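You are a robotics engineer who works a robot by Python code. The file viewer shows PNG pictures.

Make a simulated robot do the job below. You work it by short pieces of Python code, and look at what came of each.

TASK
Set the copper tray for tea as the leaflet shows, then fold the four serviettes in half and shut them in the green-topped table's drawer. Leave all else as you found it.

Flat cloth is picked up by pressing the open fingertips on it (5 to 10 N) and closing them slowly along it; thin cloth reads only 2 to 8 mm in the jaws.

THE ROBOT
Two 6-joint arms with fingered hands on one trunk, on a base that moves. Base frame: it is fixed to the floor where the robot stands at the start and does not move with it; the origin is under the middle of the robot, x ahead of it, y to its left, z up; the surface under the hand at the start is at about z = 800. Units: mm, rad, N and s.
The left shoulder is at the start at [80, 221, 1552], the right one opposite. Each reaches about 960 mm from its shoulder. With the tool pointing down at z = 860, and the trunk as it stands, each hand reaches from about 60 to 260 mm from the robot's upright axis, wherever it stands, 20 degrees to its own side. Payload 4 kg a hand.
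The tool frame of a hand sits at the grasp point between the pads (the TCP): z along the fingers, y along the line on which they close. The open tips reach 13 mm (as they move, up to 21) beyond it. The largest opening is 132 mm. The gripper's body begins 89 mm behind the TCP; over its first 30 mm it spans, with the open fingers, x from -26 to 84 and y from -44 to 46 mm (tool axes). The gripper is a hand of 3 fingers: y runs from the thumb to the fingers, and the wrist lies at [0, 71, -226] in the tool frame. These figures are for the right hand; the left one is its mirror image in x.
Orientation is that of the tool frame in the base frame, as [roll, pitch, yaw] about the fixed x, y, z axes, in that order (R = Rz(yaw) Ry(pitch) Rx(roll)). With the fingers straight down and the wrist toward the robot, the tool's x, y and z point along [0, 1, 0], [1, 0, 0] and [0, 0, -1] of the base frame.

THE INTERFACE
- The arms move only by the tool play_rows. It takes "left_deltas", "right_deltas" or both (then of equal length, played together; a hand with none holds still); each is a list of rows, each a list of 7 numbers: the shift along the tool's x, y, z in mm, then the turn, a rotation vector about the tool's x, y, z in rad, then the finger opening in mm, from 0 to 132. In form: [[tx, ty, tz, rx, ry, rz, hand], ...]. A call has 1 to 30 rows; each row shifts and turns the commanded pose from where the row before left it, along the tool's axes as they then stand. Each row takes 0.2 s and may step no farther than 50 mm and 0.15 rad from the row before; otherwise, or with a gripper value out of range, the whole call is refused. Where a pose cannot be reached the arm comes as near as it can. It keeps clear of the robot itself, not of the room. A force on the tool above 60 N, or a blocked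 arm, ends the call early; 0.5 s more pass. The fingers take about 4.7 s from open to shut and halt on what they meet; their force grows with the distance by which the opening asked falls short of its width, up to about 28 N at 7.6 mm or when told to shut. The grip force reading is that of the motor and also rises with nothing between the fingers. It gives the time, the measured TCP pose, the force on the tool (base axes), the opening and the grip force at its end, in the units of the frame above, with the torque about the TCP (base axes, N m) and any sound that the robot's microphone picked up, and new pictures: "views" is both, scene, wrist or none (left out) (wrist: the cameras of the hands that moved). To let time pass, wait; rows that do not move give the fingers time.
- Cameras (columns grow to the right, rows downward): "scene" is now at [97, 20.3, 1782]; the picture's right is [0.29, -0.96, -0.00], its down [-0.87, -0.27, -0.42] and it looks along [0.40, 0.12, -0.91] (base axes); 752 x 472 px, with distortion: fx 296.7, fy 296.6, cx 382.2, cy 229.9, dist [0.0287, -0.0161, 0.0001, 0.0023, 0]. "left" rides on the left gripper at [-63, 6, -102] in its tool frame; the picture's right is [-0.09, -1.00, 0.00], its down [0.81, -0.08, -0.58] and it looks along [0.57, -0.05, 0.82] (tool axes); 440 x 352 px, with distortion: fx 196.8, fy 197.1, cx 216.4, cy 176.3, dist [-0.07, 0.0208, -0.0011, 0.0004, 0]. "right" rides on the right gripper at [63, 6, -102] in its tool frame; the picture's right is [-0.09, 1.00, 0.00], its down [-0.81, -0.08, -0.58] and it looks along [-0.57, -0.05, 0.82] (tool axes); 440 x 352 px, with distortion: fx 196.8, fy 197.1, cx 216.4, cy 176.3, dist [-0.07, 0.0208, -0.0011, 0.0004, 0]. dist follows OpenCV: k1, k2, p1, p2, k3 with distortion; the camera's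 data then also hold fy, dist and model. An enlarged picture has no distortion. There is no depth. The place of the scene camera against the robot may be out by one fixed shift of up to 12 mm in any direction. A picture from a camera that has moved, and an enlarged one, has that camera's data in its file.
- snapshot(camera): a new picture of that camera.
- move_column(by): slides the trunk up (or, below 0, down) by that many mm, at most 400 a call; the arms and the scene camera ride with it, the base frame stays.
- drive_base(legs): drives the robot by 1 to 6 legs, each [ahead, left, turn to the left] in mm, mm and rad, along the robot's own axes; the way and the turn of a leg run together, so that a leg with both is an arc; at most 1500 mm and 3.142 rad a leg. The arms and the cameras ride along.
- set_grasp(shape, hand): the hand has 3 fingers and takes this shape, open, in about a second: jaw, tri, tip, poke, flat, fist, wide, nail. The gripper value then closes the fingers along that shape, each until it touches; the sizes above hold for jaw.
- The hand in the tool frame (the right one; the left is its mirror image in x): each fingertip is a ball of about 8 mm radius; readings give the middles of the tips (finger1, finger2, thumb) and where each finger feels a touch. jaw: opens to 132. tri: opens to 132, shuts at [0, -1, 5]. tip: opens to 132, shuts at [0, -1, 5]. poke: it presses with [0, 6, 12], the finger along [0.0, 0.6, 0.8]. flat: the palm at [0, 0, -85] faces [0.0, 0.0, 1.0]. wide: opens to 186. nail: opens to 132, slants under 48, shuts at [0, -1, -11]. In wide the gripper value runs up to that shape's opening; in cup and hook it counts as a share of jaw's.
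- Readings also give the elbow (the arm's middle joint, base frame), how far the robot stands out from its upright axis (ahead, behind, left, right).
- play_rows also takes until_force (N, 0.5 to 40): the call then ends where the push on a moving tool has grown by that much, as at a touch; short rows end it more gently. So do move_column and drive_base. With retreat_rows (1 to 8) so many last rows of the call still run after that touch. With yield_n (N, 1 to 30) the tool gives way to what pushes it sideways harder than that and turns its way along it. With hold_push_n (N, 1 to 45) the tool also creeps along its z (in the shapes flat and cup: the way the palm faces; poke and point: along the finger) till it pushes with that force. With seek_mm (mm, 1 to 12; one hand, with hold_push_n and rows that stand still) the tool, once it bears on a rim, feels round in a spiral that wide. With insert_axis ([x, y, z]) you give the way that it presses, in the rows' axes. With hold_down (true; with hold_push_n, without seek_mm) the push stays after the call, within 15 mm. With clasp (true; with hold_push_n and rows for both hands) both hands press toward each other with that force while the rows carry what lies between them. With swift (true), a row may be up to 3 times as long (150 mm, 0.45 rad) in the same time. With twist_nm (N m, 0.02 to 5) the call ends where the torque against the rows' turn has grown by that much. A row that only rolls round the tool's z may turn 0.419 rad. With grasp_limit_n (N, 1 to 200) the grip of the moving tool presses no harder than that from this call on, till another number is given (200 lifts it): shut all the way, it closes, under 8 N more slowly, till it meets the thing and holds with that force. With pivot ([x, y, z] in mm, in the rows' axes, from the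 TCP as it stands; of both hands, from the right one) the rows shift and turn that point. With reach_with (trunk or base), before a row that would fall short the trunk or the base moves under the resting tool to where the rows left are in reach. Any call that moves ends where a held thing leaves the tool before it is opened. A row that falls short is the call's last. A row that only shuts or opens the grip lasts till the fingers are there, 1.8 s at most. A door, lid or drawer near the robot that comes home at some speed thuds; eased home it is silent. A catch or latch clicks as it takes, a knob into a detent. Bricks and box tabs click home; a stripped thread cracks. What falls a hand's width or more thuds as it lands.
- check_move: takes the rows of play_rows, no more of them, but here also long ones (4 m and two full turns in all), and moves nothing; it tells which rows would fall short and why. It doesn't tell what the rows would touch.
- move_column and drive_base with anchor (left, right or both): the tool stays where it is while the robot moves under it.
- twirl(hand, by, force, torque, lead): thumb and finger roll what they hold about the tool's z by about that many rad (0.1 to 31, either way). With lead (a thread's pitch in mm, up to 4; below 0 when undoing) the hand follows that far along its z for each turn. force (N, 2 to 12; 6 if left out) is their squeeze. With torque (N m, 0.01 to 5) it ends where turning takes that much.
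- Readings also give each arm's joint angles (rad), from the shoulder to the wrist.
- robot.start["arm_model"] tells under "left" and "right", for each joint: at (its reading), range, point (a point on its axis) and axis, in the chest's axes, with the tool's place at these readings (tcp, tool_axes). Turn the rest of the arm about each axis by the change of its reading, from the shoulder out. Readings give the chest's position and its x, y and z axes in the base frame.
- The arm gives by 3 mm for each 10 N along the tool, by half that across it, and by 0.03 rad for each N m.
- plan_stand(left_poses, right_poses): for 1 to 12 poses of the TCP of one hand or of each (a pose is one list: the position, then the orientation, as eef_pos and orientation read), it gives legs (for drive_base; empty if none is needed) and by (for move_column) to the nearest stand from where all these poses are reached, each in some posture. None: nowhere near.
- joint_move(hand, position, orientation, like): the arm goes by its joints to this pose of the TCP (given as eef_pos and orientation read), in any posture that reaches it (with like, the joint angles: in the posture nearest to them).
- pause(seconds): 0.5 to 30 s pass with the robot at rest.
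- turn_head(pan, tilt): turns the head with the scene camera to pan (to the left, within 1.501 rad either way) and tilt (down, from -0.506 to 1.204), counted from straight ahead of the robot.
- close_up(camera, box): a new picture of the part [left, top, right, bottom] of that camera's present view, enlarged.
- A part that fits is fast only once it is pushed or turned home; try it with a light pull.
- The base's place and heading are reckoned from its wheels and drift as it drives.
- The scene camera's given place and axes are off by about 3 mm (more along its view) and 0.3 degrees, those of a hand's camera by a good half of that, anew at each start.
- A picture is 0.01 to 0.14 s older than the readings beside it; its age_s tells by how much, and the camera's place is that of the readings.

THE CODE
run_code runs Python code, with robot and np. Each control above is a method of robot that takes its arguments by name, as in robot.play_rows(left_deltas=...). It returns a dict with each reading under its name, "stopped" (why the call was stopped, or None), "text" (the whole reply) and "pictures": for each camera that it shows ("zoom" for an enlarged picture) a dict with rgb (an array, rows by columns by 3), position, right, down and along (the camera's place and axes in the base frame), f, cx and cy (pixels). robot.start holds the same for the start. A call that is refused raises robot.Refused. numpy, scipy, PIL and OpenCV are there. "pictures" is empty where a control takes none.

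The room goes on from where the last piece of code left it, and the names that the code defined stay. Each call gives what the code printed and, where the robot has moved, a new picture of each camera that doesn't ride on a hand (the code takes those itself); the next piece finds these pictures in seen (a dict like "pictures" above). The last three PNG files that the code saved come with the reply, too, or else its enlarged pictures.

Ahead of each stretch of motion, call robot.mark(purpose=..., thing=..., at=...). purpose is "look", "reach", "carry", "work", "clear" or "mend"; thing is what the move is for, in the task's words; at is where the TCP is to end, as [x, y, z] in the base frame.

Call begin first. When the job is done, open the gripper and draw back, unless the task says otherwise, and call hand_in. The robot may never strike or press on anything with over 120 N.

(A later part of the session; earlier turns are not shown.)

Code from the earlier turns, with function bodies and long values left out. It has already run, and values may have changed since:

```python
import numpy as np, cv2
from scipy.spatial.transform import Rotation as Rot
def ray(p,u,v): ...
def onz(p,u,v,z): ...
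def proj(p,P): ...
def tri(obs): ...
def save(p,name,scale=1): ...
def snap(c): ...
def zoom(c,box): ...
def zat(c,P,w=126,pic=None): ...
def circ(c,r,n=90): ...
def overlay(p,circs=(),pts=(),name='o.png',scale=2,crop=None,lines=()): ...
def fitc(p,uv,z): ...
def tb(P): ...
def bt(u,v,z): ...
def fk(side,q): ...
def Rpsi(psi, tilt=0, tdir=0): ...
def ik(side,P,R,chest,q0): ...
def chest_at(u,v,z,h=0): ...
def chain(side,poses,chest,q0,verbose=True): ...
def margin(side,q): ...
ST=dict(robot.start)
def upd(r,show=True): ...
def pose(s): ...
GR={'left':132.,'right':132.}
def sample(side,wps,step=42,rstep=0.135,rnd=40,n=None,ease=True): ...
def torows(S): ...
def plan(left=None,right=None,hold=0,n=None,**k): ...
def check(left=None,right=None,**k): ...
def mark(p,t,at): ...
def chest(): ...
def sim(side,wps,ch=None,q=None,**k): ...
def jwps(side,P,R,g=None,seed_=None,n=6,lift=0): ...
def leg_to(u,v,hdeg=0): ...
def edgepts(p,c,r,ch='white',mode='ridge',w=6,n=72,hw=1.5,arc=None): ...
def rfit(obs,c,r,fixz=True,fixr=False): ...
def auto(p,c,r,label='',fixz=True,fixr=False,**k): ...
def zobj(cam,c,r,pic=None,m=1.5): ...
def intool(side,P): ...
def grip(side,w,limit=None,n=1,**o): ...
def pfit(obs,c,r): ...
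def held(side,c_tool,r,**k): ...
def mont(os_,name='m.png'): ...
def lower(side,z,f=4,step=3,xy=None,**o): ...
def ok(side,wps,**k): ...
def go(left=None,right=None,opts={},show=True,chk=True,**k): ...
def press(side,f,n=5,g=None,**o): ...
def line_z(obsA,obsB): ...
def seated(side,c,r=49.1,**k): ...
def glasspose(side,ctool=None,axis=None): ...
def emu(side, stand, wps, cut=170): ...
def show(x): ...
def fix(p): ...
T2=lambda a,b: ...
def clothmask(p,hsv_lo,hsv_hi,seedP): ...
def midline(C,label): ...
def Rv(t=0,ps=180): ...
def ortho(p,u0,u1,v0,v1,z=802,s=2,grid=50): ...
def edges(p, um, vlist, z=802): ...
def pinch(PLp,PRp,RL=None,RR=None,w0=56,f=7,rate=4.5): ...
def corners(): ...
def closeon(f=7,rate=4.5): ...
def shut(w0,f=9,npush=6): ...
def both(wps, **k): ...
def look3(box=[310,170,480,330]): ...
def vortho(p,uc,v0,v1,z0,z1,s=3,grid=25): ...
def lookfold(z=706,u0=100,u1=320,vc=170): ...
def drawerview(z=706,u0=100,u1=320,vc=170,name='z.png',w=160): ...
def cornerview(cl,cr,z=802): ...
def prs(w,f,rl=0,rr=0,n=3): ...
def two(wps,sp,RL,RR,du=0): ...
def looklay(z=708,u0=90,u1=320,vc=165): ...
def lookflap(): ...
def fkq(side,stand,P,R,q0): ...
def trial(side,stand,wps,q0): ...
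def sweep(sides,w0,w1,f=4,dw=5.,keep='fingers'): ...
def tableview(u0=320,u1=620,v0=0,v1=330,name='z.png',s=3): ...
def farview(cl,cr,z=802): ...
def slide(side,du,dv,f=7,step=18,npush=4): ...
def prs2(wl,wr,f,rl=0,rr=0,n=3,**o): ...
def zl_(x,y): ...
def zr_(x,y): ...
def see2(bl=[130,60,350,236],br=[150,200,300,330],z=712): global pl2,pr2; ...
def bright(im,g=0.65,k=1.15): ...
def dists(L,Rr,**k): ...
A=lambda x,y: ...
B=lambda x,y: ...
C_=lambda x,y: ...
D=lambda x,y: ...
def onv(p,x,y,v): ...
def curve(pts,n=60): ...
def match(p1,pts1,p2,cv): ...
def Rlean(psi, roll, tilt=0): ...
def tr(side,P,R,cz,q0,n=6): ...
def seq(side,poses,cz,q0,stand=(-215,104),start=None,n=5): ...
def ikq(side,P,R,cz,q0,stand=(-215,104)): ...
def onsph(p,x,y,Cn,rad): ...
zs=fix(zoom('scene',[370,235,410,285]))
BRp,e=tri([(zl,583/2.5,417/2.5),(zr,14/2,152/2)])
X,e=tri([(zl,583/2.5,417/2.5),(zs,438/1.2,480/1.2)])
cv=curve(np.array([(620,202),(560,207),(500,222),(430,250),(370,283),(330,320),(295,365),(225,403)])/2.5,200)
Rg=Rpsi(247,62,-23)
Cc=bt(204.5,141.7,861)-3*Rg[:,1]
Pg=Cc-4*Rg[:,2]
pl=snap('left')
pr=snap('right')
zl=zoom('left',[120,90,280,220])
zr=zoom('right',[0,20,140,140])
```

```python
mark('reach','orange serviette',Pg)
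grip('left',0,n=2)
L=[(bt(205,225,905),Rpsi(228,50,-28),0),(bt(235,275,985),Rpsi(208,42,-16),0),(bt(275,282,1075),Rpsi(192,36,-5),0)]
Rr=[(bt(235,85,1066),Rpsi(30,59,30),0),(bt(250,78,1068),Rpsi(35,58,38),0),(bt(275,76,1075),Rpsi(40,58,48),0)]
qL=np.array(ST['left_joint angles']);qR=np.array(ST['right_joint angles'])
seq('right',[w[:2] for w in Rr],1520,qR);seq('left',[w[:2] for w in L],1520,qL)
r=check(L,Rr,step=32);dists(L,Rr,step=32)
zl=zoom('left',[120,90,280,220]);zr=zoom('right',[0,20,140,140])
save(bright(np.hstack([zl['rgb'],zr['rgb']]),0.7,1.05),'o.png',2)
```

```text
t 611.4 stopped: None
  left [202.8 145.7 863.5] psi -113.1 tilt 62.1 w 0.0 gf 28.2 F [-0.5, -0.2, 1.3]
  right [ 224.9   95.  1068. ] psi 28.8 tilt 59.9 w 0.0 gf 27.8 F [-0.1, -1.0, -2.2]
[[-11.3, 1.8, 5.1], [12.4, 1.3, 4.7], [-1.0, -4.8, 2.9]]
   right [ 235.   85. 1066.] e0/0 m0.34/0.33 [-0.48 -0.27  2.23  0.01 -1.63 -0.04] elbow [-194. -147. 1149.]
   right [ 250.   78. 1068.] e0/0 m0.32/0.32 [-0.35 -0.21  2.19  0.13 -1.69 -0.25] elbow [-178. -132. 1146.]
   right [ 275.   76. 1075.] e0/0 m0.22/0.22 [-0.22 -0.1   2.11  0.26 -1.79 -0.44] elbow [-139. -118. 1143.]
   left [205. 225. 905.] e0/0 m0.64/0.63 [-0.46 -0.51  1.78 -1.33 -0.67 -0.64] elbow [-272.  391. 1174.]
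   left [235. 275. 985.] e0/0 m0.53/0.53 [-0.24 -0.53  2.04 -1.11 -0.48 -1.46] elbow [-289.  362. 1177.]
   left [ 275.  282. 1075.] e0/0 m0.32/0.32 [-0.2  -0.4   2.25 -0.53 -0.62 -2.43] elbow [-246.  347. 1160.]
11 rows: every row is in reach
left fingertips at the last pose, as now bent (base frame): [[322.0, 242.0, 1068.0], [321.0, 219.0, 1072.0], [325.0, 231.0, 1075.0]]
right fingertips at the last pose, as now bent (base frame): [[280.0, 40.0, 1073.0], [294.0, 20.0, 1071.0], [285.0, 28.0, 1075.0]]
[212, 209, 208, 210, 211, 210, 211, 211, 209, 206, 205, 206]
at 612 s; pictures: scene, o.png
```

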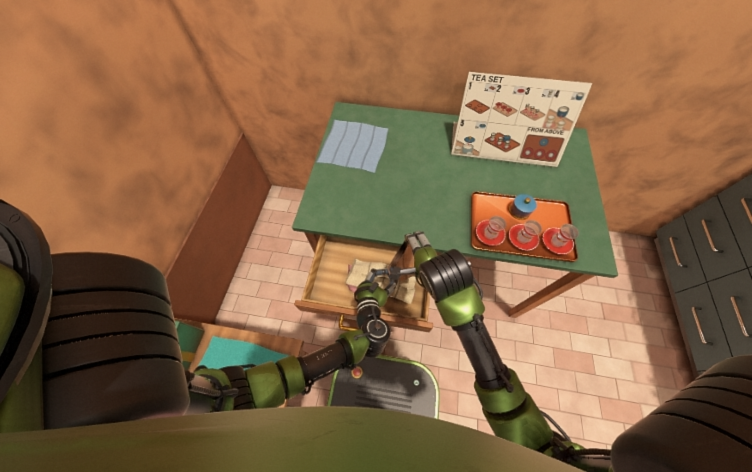

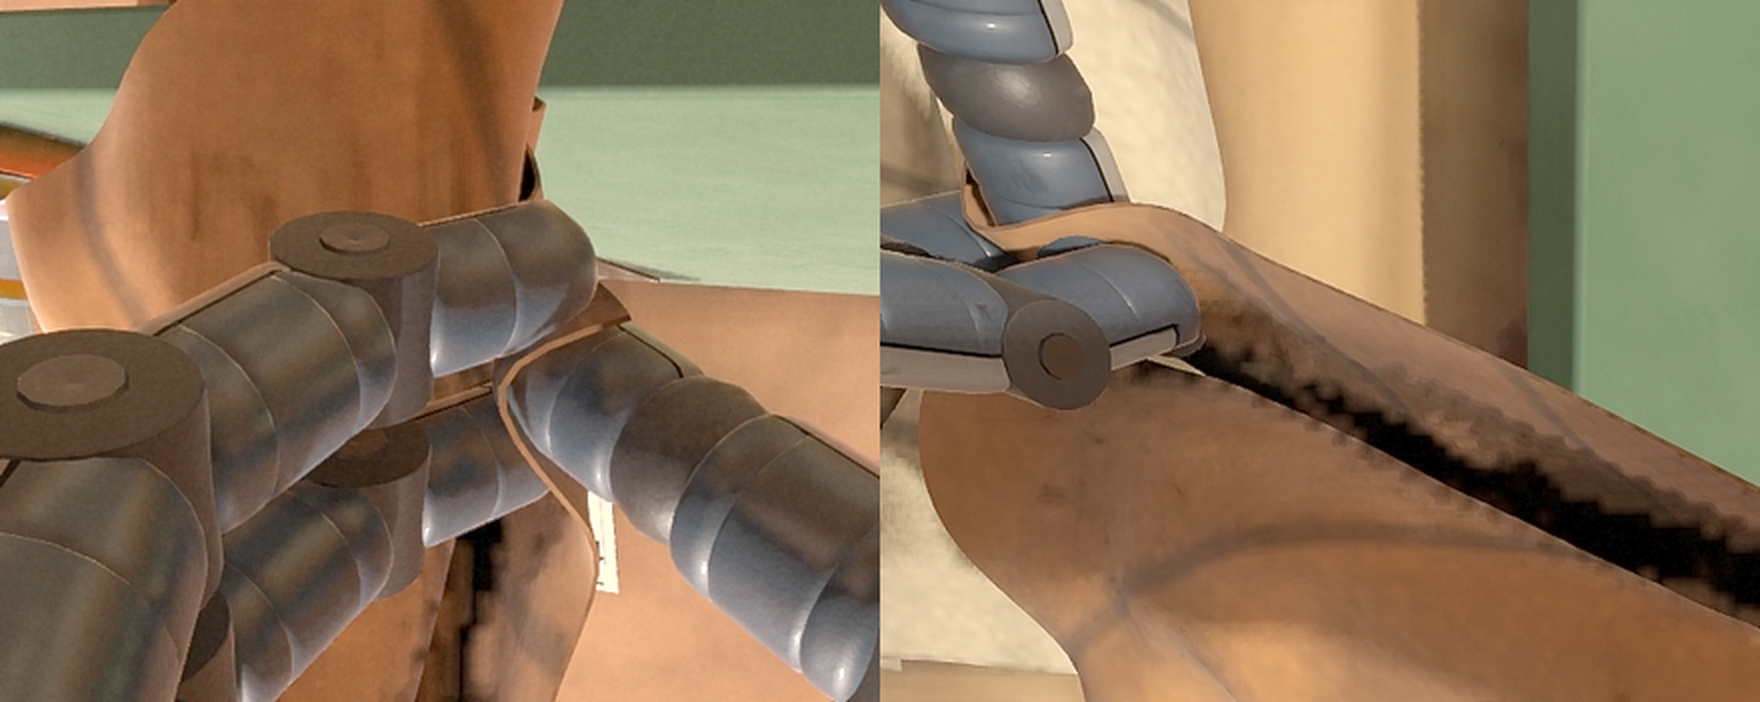

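```python
L=[(bt(205,218,914),Rpsi(228,50,-28),0),(bt(235,266,990),Rpsi(208,42,-16),0),(bt(275,280,1075),Rpsi(192,36,-5),0)]
dists(L,Rr,step=32)
mark('mend','orange serviette',bt(275,280,1075))
go(L,Rr,step=32,hold=4)
pl=snap('left');pr=snap('right')
save(bright(np.hstack([pl['rgb'],pr['rgb']]),0.75,1.05),'m.png',2);save(zoom('scene',[300,190,450,310]),'z.png',1.5)
```

```text
[212, 207, 202, 201, 201, 200, 200, 201, 201, 200, 202, 204]
t 614.9 stopped: None
  left [ 275.1  280.8 1073.9] psi -164.2 tilt 35.8 w 0.0 gf 28.0 F [-0.6, 0.4, -0.4]
  right [ 275.    76.  1075.2] psi 32.8 tilt 58.0 w 0.0 gf 27.9 F [-0.9, -1.9, -1.0]
at 616 s; pictures: scene, m.png, z.png
```

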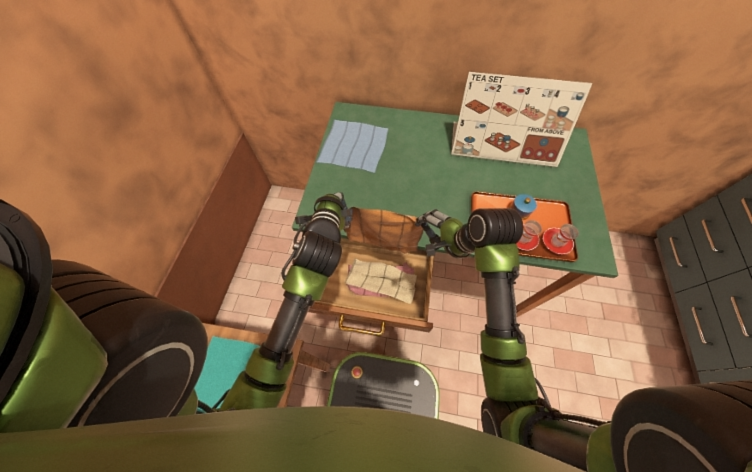

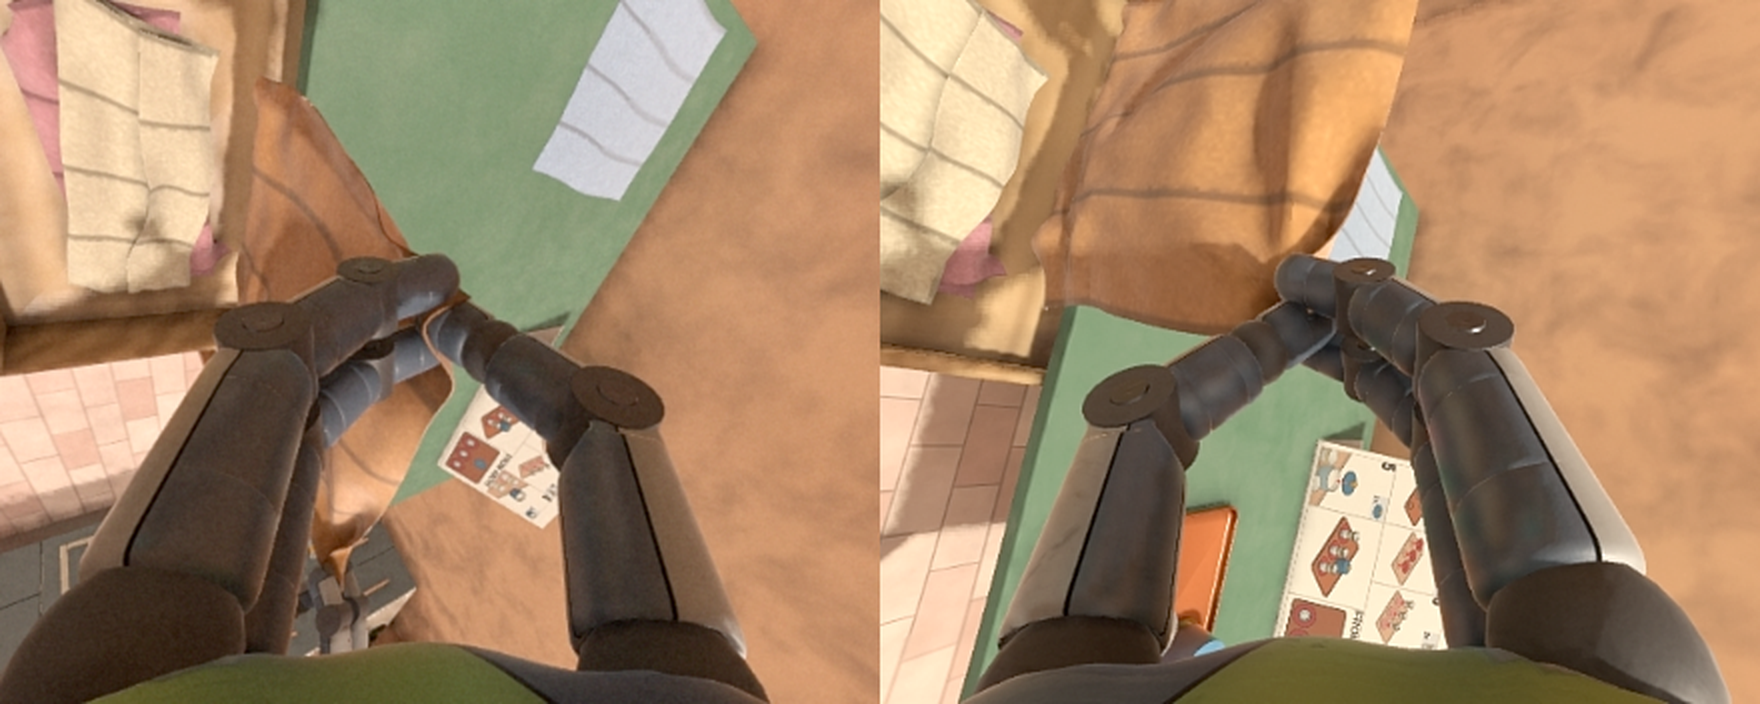

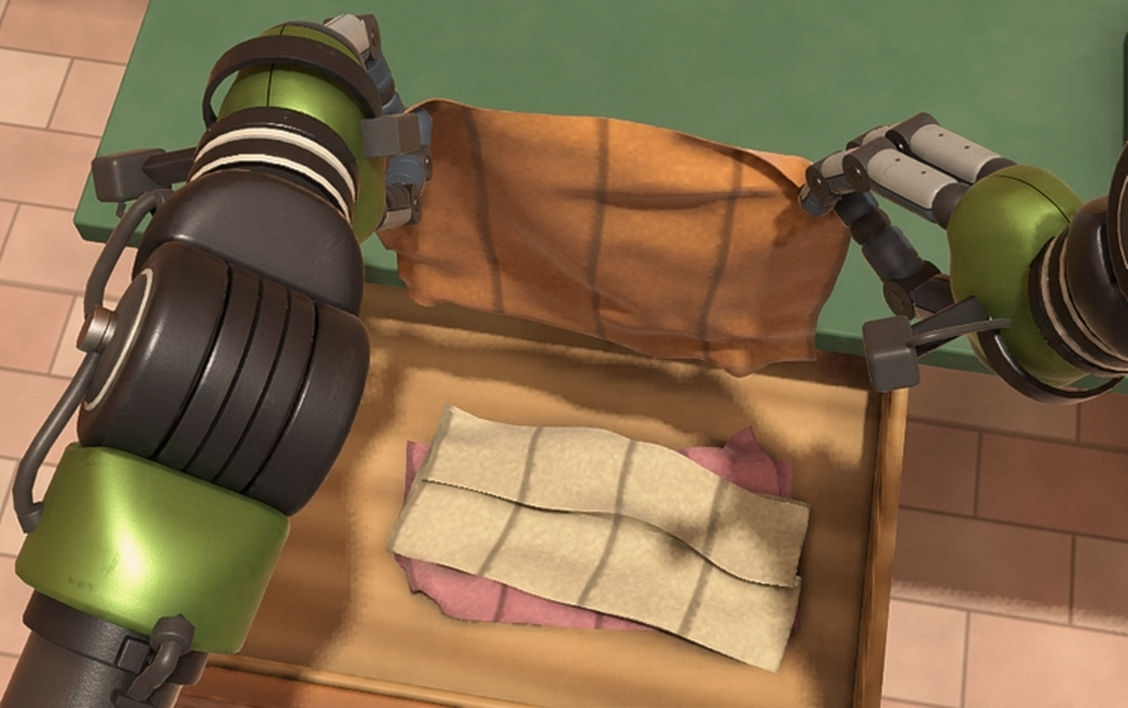

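```python
vl,vr=271,64
L1=[(bt(612,vl,1074),Rpsi(190,40,-3),0)];R1=[(bt(612,vr,1074),Rpsi(38,58,40),0)]
prof=[(604,1047),(575,1024),(525,987),(456,918),(404,870),(374,850)]
L2=[(bt(u,vl,z-d),Rpsi(190,t,-3),0) for (u,z),t,d in zip(prof,(40,40,40,40,40,40),(0,0,0,0,5,14))]
R2=[(bt(u,vr,z),Rpsi(p,58,p),0) for (u,z),p in zip(prof,(40,44,52,70,86,95))]
qL=np.array(ST['left_joint angles']);qR=np.array(ST['right_joint angles'])
seq('right',[w[:2] for w in R1+R2],1520,qR,n=2);seq('left',[w[:2] for w in L1+L2],1520,qL,n=2)
check(L1+L2,R1+R2,step=36,rnd=20);dists(L1+L2,R1+R2,step=36,rnd=20)
```

```text
right [ 612.   64. 1074.] e0/0 m0.26/0.26 [-0.13  0.8   0.77  0.19 -1.33 -0.57] elbow [ 156.  -80. 1288.]
   right [ 604.   64. 1047.] e0/0 m0.25/0.25 [-0.13  0.78  0.75  0.17 -1.26 -0.6 ] elbow [ 149.  -80. 1280.]
   right [ 575.   64. 1024.] e0/0 m0.30/0.28 [-0.12  0.68  0.85  0.19 -1.28 -0.68] elbow [ 127.  -85. 1254.]
   right [525.  64. 987.] e0/0 m0.35/0.33 [-0.11  0.56  0.95  0.23 -1.3  -0.84] elbow [  93.  -93. 1224.]
   right [456.  64. 918.] e0/0 m0.28/0.28 [-0.07  0.52  0.82  0.31 -1.22 -1.24] elbow [  80. -103. 1214.]
   right [404.  64. 870.] e0/0 m0.15/0.15 [-0.05  0.58  0.55  0.35 -1.12 -1.6 ] elbow [ 100. -105. 1229.]
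   right [374.  64. 850.] e0/0 m0.03/0.03 [-0.05  0.67  0.32  0.37 -1.03 -1.8 ] elbow [ 123. -104. 1249.]
   left [ 612.  271. 1074.] e0/0 m0.46/0.46 [-0.11  0.49  1.17 -0.62 -0.34 -2.36] elbow [  71.  302. 1208.]
   left [ 604.  271. 1047.] e0/0 m0.44/0.44 [-0.11  0.47  1.13 -0.75 -0.29 -2.22] elbow [  65.  302. 1204.]
   left [ 575.  271. 1024.] e0/0 m0.47/0.46 [-0.11  0.38  1.19 -0.81 -0.28 -2.16] elbow [  36.  304. 1187.]
   left [525. 271. 987.] e0/0 m0.52/0.50 [-0.13  0.24  1.29 -0.97 -0.26 -2.  ] elbow [ -11.  308. 1166.]
   left [456. 271. 918.] e0/0 m0.52/0.52 [-0.15  0.09  1.28 -1.59 -0.24 -1.35] elbow [ -67.  314. 1151.]
   left [404. 271. 865.] e0/0 m0.48/0.48 [-0.17  0.    1.22 -2.1  -0.3  -0.83] elbow [ -99.  318. 1146.]
   left [374. 271. 836.] e0/0 m0.46/0.46 [-0.19 -0.03  1.16 -2.28 -0.37 -0.62] elbow [-113.  320. 1144.]
20 rows: every row is in reach
left fingertips at the last pose, as now bent (base frame): [[419.0, 214.0, 831.0], [417.0, 191.0, 834.0], [421.0, 203.0, 837.0]]
right fingertips at the last pose, as now bent (base frame): [[369.0, 4.0, 847.0], [393.0, 2.0, 848.0], [381.0, 0.0, 850.0]]
[205, 205, 205, 205, 206, 206, 206, 206, 207, 207, 207, 207, 207, 207, 207, 207, 207, 207, 207, 207, 207]
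at 617 s; pictures: scene
```

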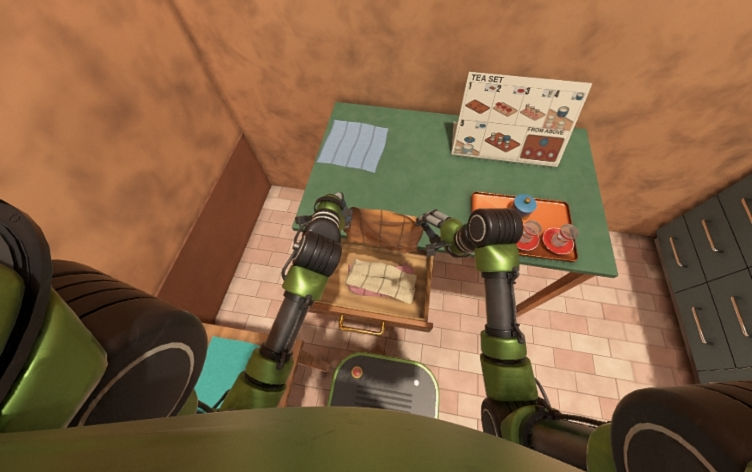

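```python
L1=[(bt(612,vl,1074),Rpsi(190,34,-3),0)];R1=[(bt(612,vr,1074),Rpsi(38,58,40),0)]
mark('carry','orange serviette',bt(612,vl,1074))
p=plan(L1,R1,step=26)
# smooth speed profile so that the cloth does not swing
def smooth_rows(side,P,R,g,n):
    P0,R0=pose(side);rv=Rot.from_matrix(R0.T@R).as_rotvec();S=[]
    for s in np.linspace(0,1,n+1):
        k=s*s*(3-2*s);S.append((P0+(P-P0)*k,R0@Rot.from_rotvec(rv*k).as_matrix(),g))
    return torows(S)
r=robot.play_rows(left_deltas=smooth_rows('left',*L1[0],13),right_deltas=smooth_rows('right',*R1[0],13));upd(r)
pl=snap('left');pr=snap('right')
save(bright(np.hstack([pl['rgb'],pr['rgb']]),0.75,1.05),'m.png',2);save(zoom('scene',[320,110,470,230]),'z.png',1.5)
```

```text
t 620.4 stopped: None
  left [ 612.   271.8 1074.8] psi -167.1 tilt 34.3 w 0.0 gf 28.2 F [-0.8, 0.3, -0.1]
  right [ 612.4   65.8 1074.7] psi 36.7 tilt 58.3 w 0.0 gf 28.2 F [-1.1, -2.0, -0.9]
at 621 s; pictures: scene, m.png, z.png
```

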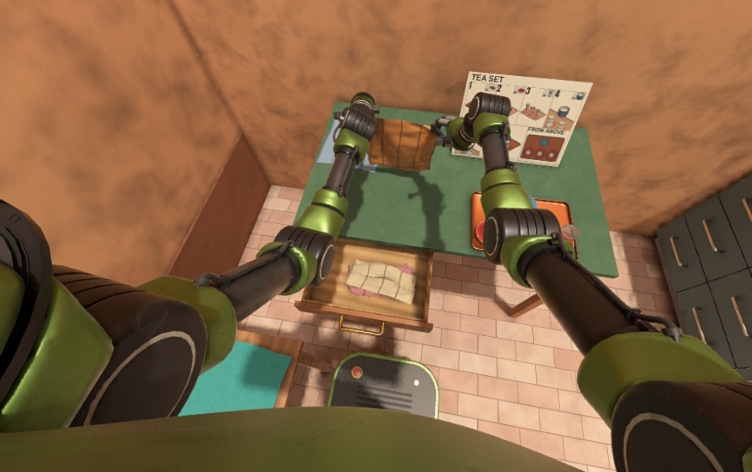

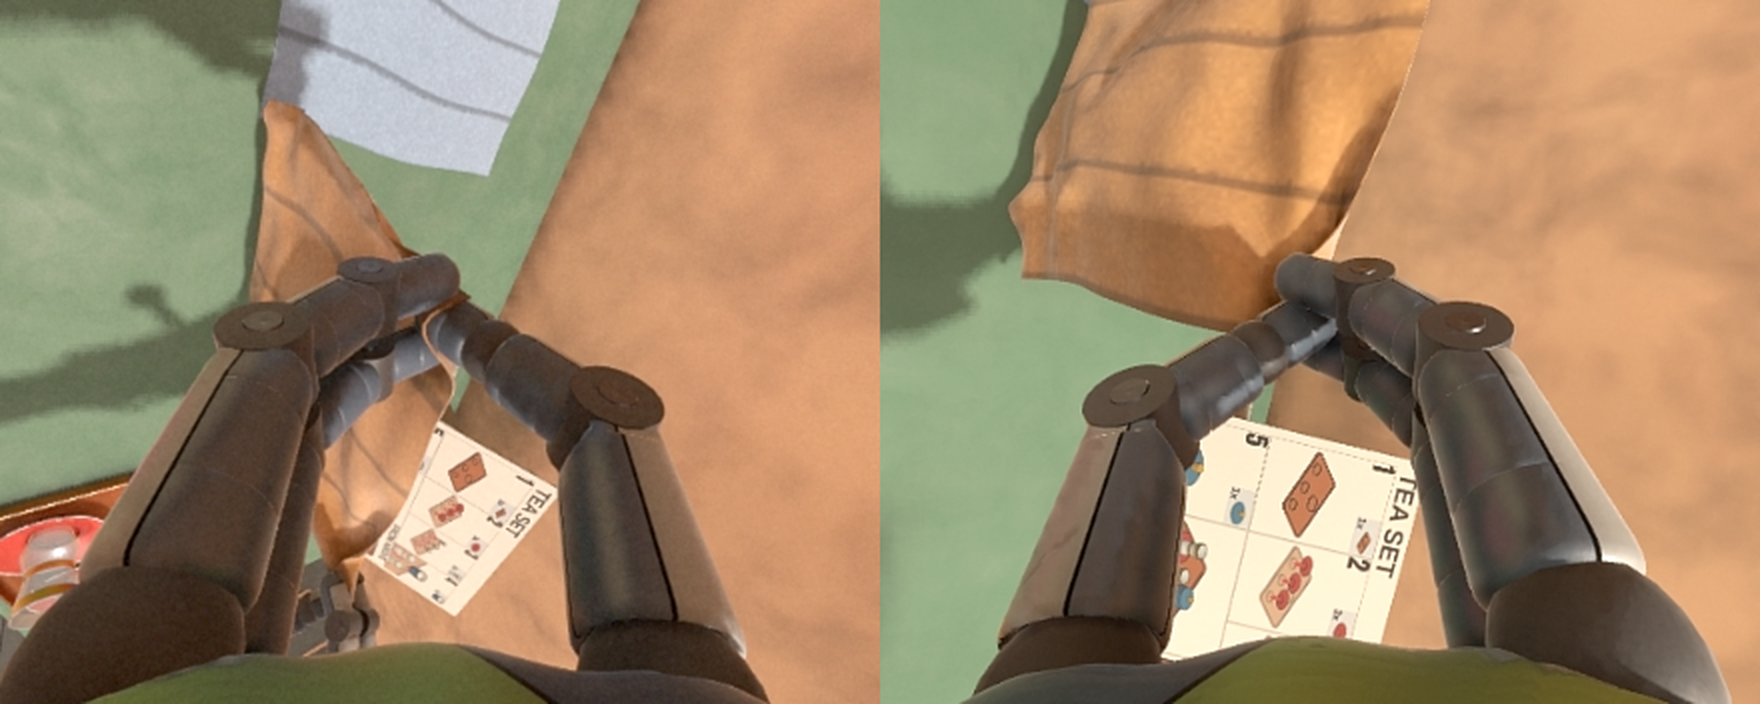

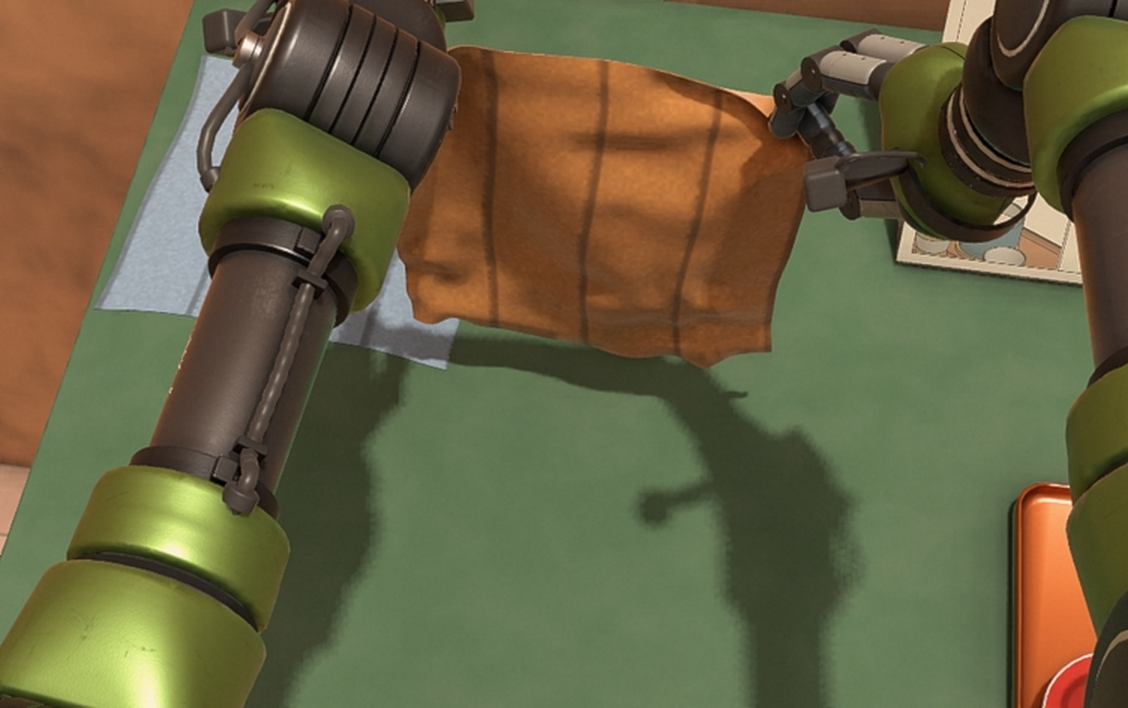

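```python
zs=fix(zoom('scene',[355,145,445,185]));zr=zoom('right',[40,0,160,150]);zl=zoom('left',[100,30,200,160])
save(zs,'z.png',1.5);save(bright(zr['rgb'],.8,1.05),'b.png',2);save(bright(zl['rgb'],.8,1.05),'a.png',2)
```

```text
at 621 s; pictures: z.png, b.png, a.png
```

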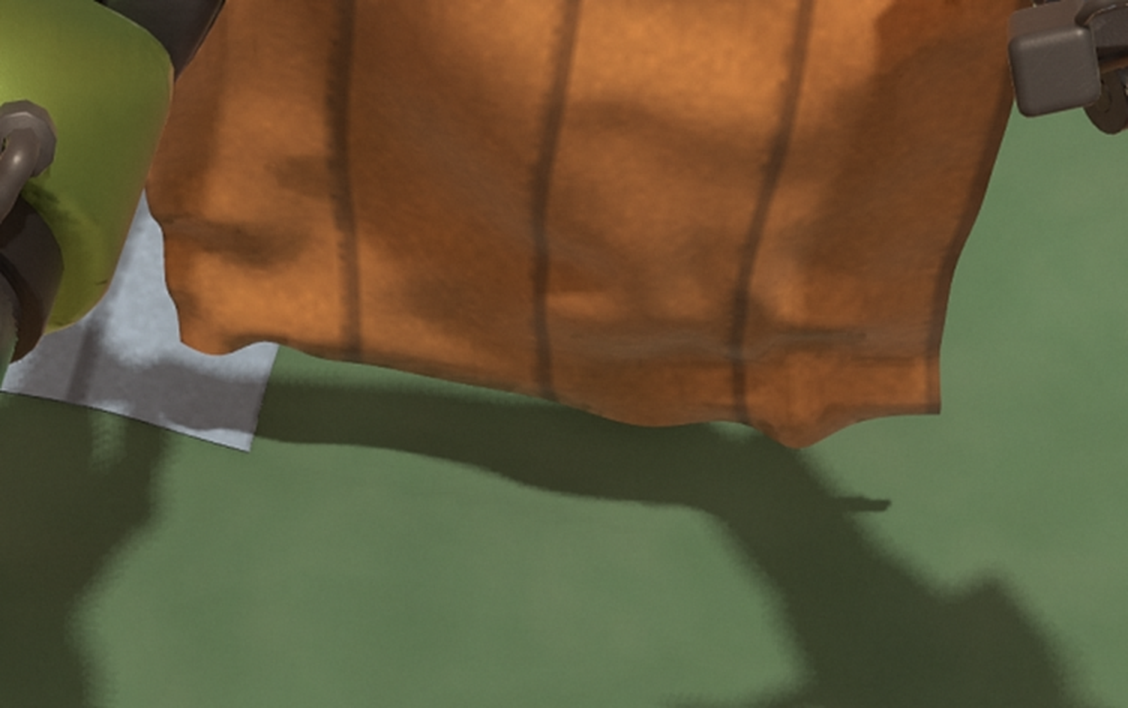

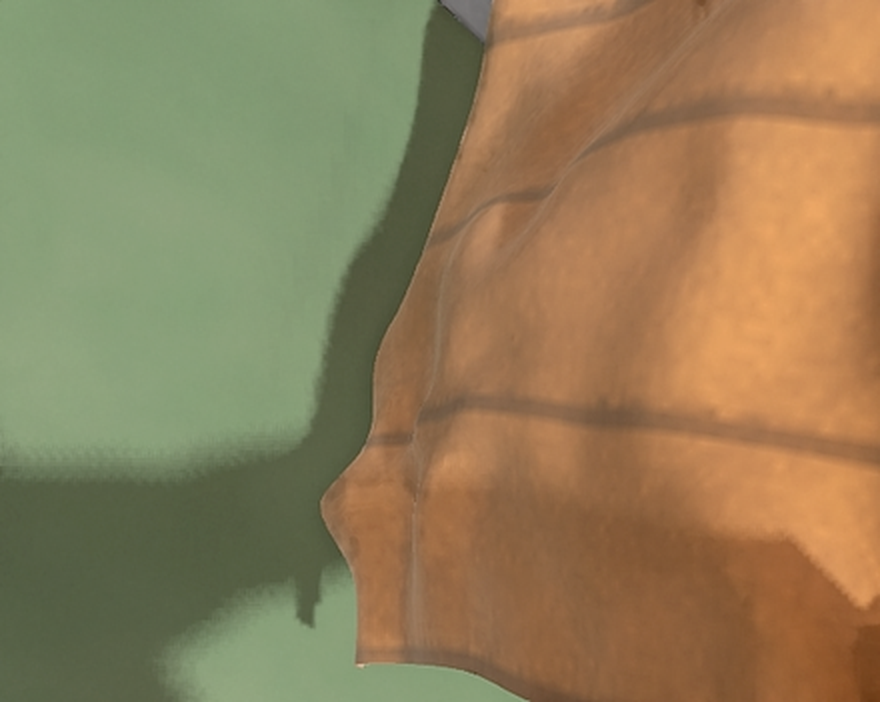

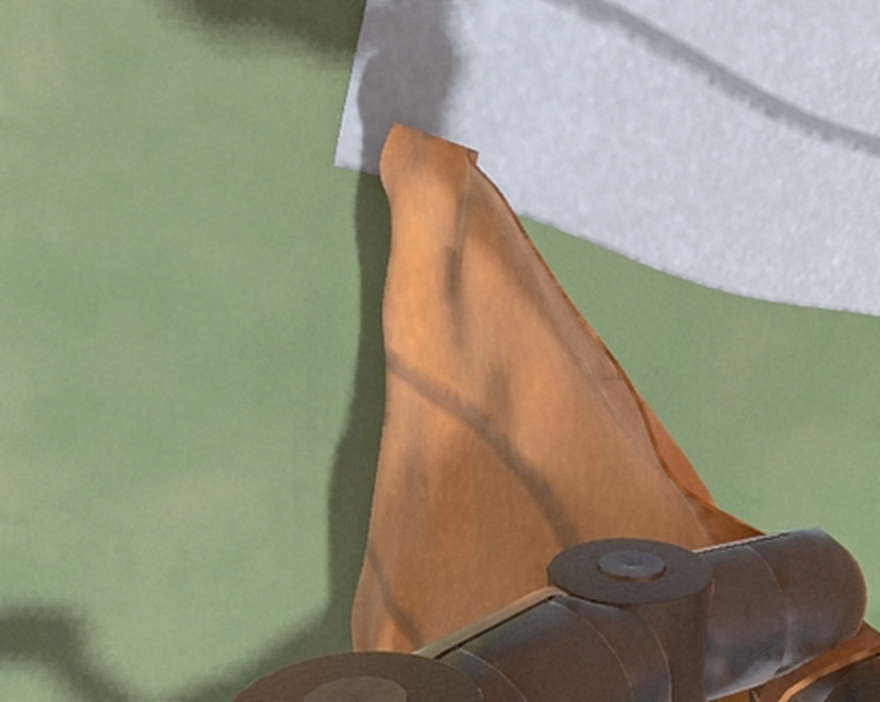

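```python
for a,b in [((941,413),(358,665)),((800,448),(321,505)),((745,422),(368,443)),((553,400),(430,240)),((355,362),(485,45))]:
    X,e=tri([(zs,a[0]/1.5,a[1]/1.5),(zr,b[0]/2,b[1]/2)]);print(tb(X),e)
X,e=tri([(zs,181/1.5,341/1.5),(zl,395/2,122/2)]);print(tb(X),e)
```

```text
[633.5  56.  857.6] [0.8, 0.8]
[618.6  96.5 851.4] [0.3, 0.3]
[622.9 115.3 856.3] [1.7, 1.7]
[625.7 174.7 854.1] [2.7, 2.7]
[630.4 235.6 852. ] [0.2, 0.2]
[630.9 291.2 850.2] [1.0, 1.0]
at 621 s; pictures: none, as the robot has not moved
```

```python
prof=[(610,1036),(592,1018),(558,1001),(517,970),(456,912),(402,868),(364,850)]
L2=[(bt(u,vl,z-d),Rpsi(190,t,-3),0) for (u,z),t,d in zip(prof,(33,32,31,30,30,30,30),(0,0,0,0,0,8,20))]
R2=[(bt(u,vr,z),Rpsi(p,58,p),0) for (u,z),p in zip(prof,(40,42,45,52,66,78,86))]
qL=np.array(ST['left_joint angles']);qR=np.array(ST['right_joint angles'])
seq('right',[w[:2] for w in R2[-3:]],1520,qR,n=2);seq('left',[w[:2] for w in L2[-3:]],1520,qL,n=2)
mark('carry','orange serviette',bt(364,vl,830))
go(L2,R2,step=22,rnd=12,hold=1)
pl=snap('left');pr=snap('right')
save(bright(np.hstack([pl['rgb'],pr['rgb']]),0.75,1.05),'m.png',2);tableview(320,660,10,340)
```

```text
right [456.  64. 912.] e0/0 m0.30/0.30 [-0.08  0.49  0.85  0.3  -1.2  -1.16] elbow [  70. -102. 1207.]
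   right [402.  64. 868.] e0/0 m0.25/0.25 [-0.06  0.46  0.75  0.33 -1.15 -1.43] elbow [  63. -105. 1202.]
   right [364.  64. 850.] e0/0 m0.25/0.25 [-0.06  0.43  0.75  0.34 -1.16 -1.58] elbow [  52. -107. 1195.]
   left [456. 271. 912.] e0/0 m0.52/0.51 [-0.14  0.14  1.3  -0.78 -0.33 -2.18] elbow [ -48.  311. 1155.]
   left [402. 271. 860.] e0/0 m0.51/0.51 [-0.16  0.04  1.27 -1.18 -0.27 -1.76] elbow [ -87.  316. 1147.]
   left [364. 271. 830.] e0/0 m0.50/0.50 [-0.18 -0.03  1.25 -1.5  -0.27 -1.42] elbow [-112.  320. 1144.]
t 625.0 stopped: None
  left [362.5 272.4 831.2] psi -168.5 tilt 30.0 w 0.0 gf 28.0 F [0.0, 0.5, 0.5]
  right [363.   63.3 850.2] psi 85.6 tilt 58.1 w 0.0 gf 28.6 F [-1.8, -3.5, -0.3]
at 625 s; pictures: scene, m.png, z.png
```

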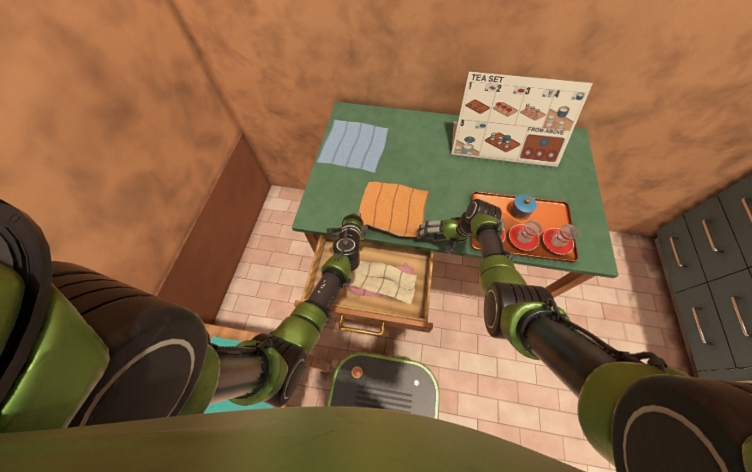

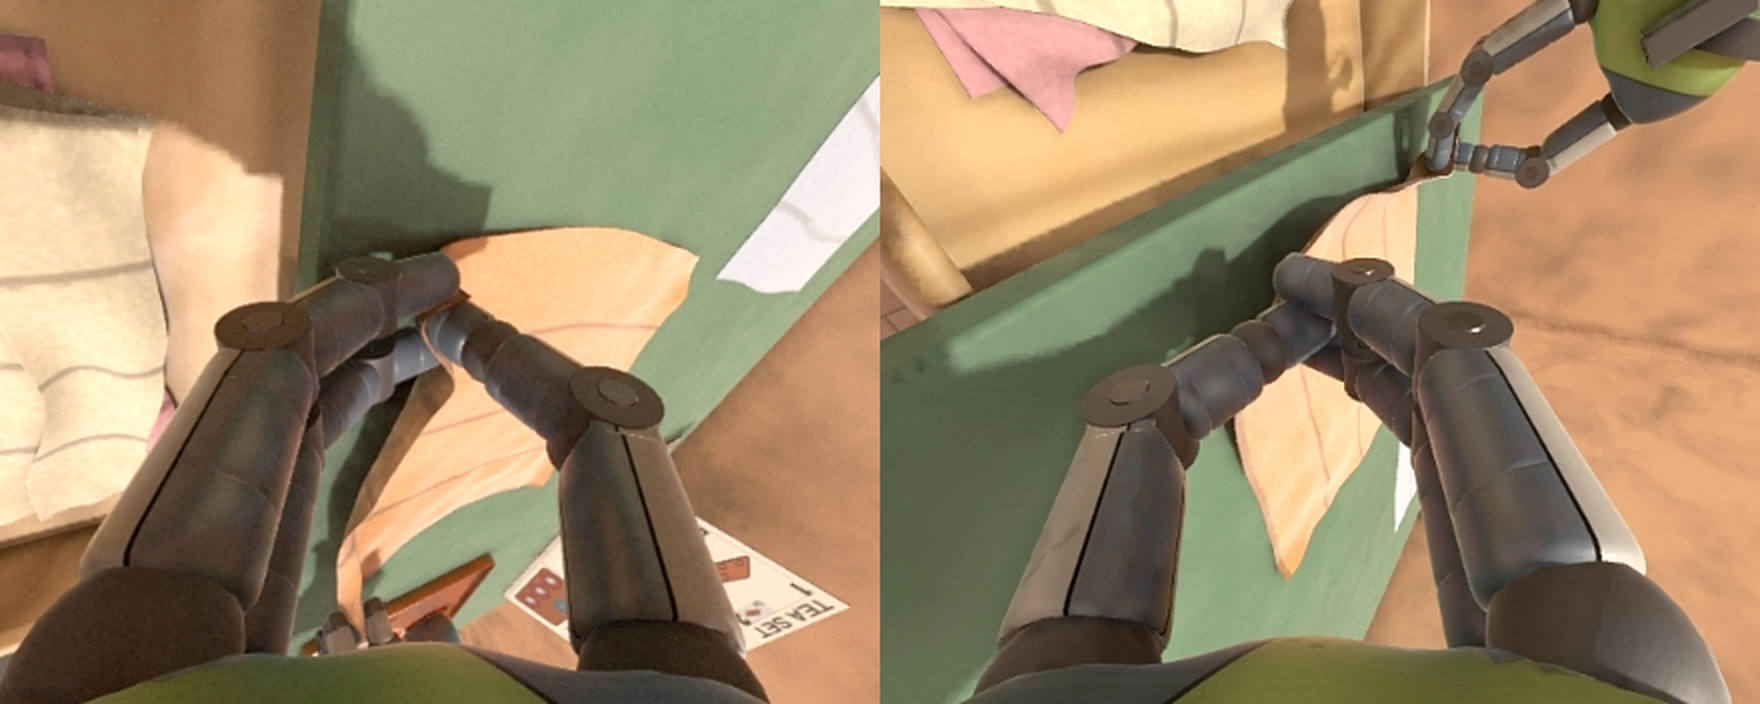

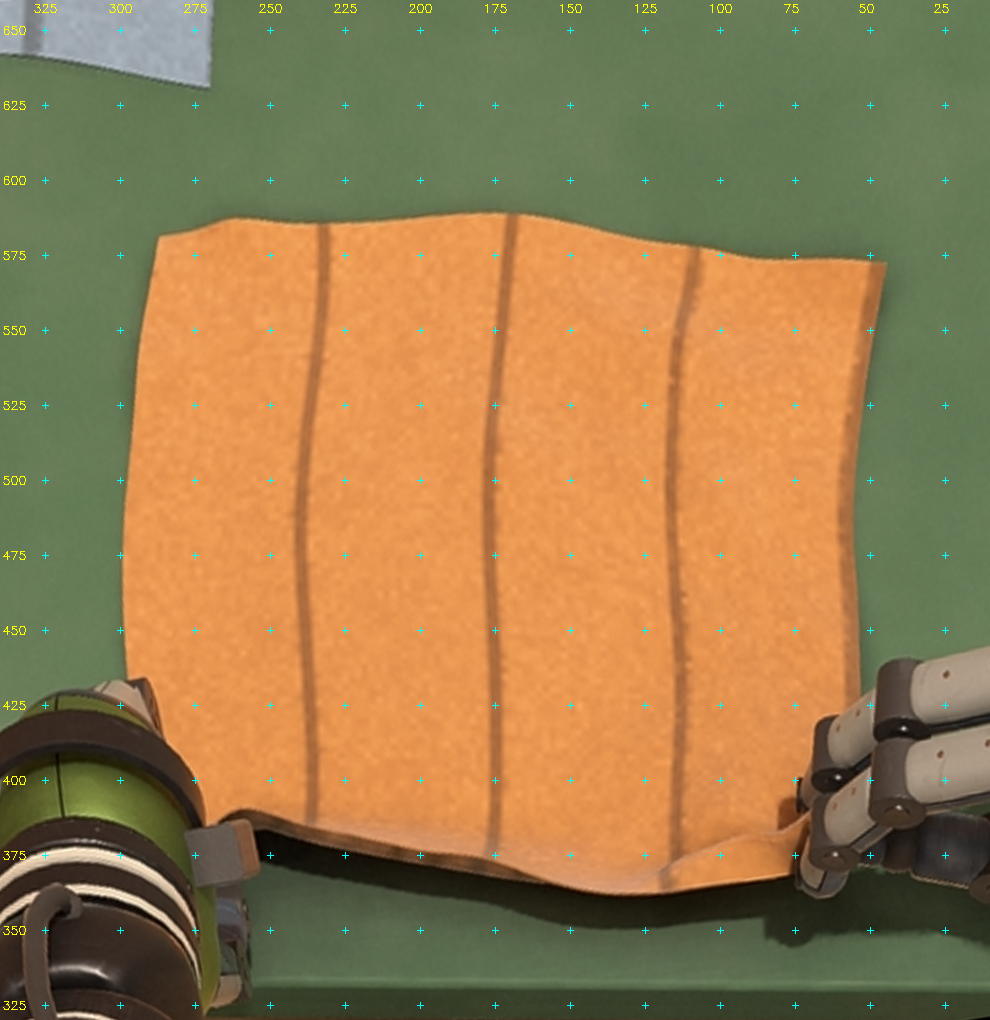

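```python
RL=Rpsi(190,34,-3);RR=Rpsi(88,58,88)
mark('carry','orange serviette',bt(336,273,824))
go([(bt(336,273,824),RL,0)],[(bt(336,62,841),RR,0)],step=10)
pl=snap('left');pr=snap('right')
save(bright(np.hstack([pl['rgb'],pr['rgb']]),0.75,1.05),'m.png',2);tableview(300,640,10,340)
```

```text
t 626.2 stopped: None
  left [336.9 273.1 823.9] psi -167.0 tilt 33.9 w 0.0 gf 27.8 F [-0.4, -0.1, 0.3]
  right [336.6  62.6 841.1] psi 88.6 tilt 57.9 w 0.0 gf 27.8 F [-2.0, -3.8, -0.4]
at 626 s; pictures: scene, m.png, z.png
```

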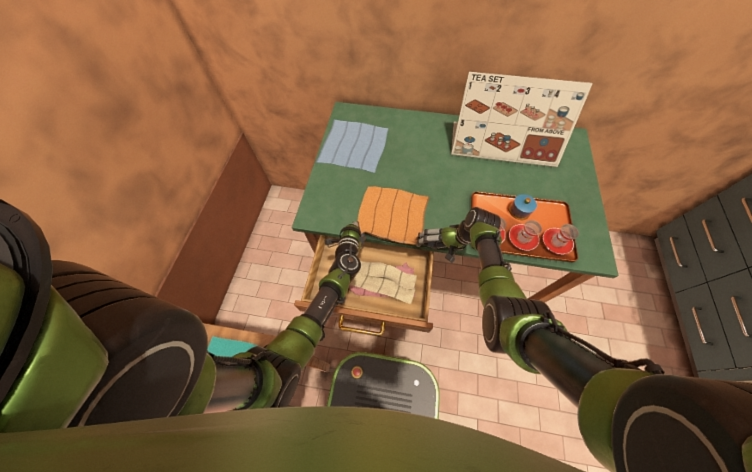

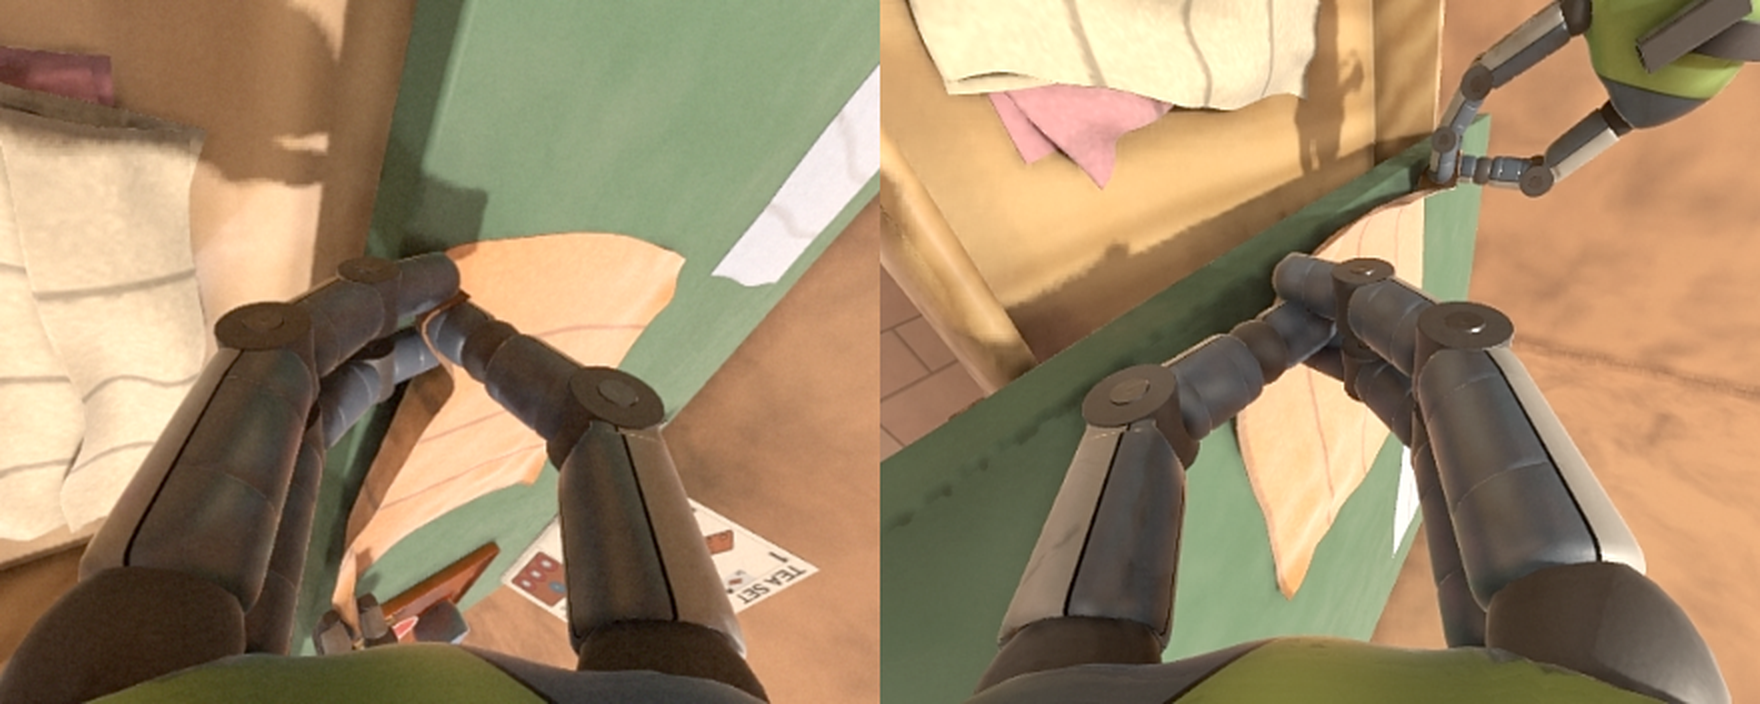

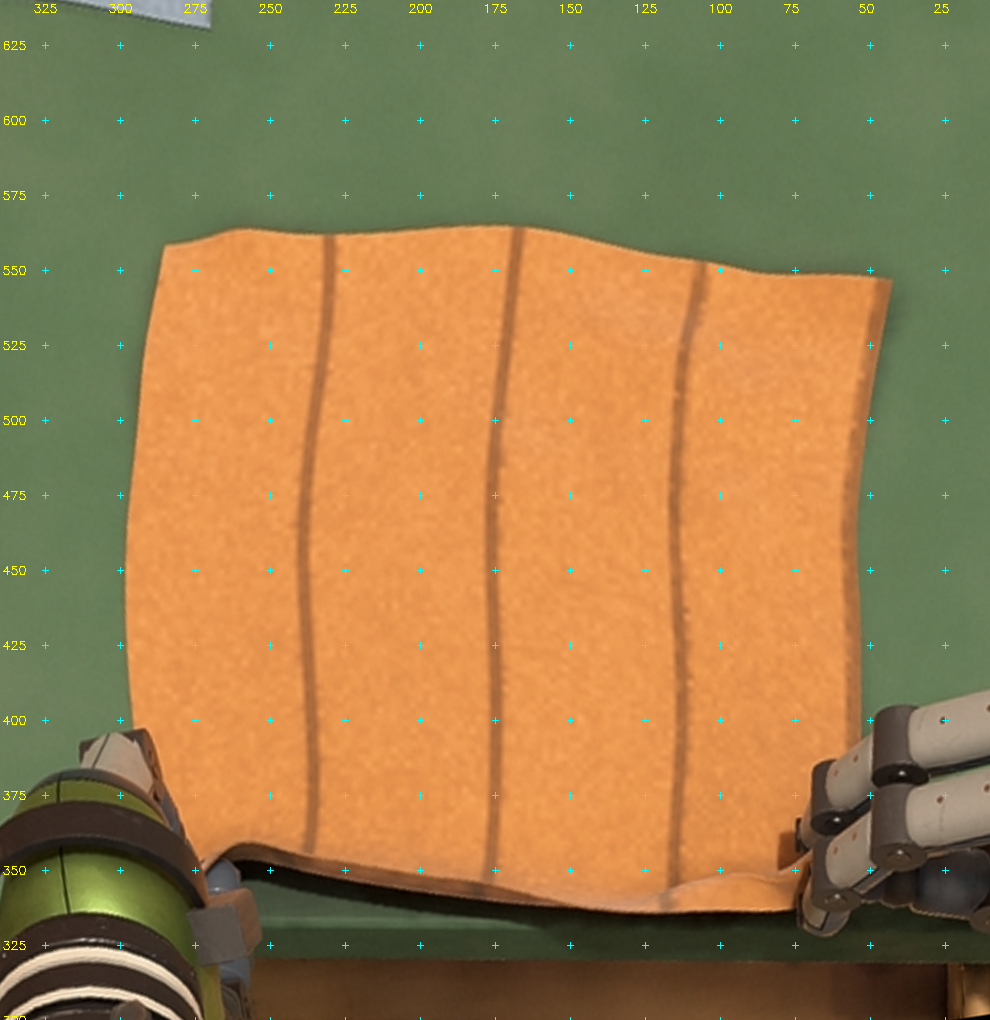

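```python
mark('clear','orange serviette',bt(312,276,860))
r=robot.play_rows(left_deltas=[[0,0,0,0,0,0,24]],right_deltas=[[0,0,0,0,0,0,20]]);GR['left']=24;GR['right']=20;upd(r)
PL,RL=pose('left');PR,RR=pose('right')
go([(PL-42*RL[:,2],RL,30)],[(PR-42*RR[:,2],RR,26)],step=20)
pl=snap('left');pr=snap('right')
save(bright(np.hstack([pl['rgb'],pr['rgb']]),0.75,1.05),'m.png',2);tableview(290,630,10,340)
```

```text
t 627.6 stopped: None
  left [336.8 273.1 823.9] psi -167.1 tilt 33.9 w 24.8 gf 0.2 F [-0.5, 0.2, 0.1]
  right [336.2  62.1 841.1] psi 88.6 tilt 57.9 w 21.4 gf 0.0 F [-2.1, -4.1, -0.7]
t 629.0 stopped: None
  left [312.9 274.2 858.6] psi -167.1 tilt 33.8 w 29.9 gf 0.0 F [-0.2, 0.5, -0.3]
  right [334.9  26.7 864.1] psi 88.6 tilt 57.9 w 26.5 gf 0.1 F [-2.4, -3.3, -1.0]
at 629 s; pictures: scene, m.png, z.png
```

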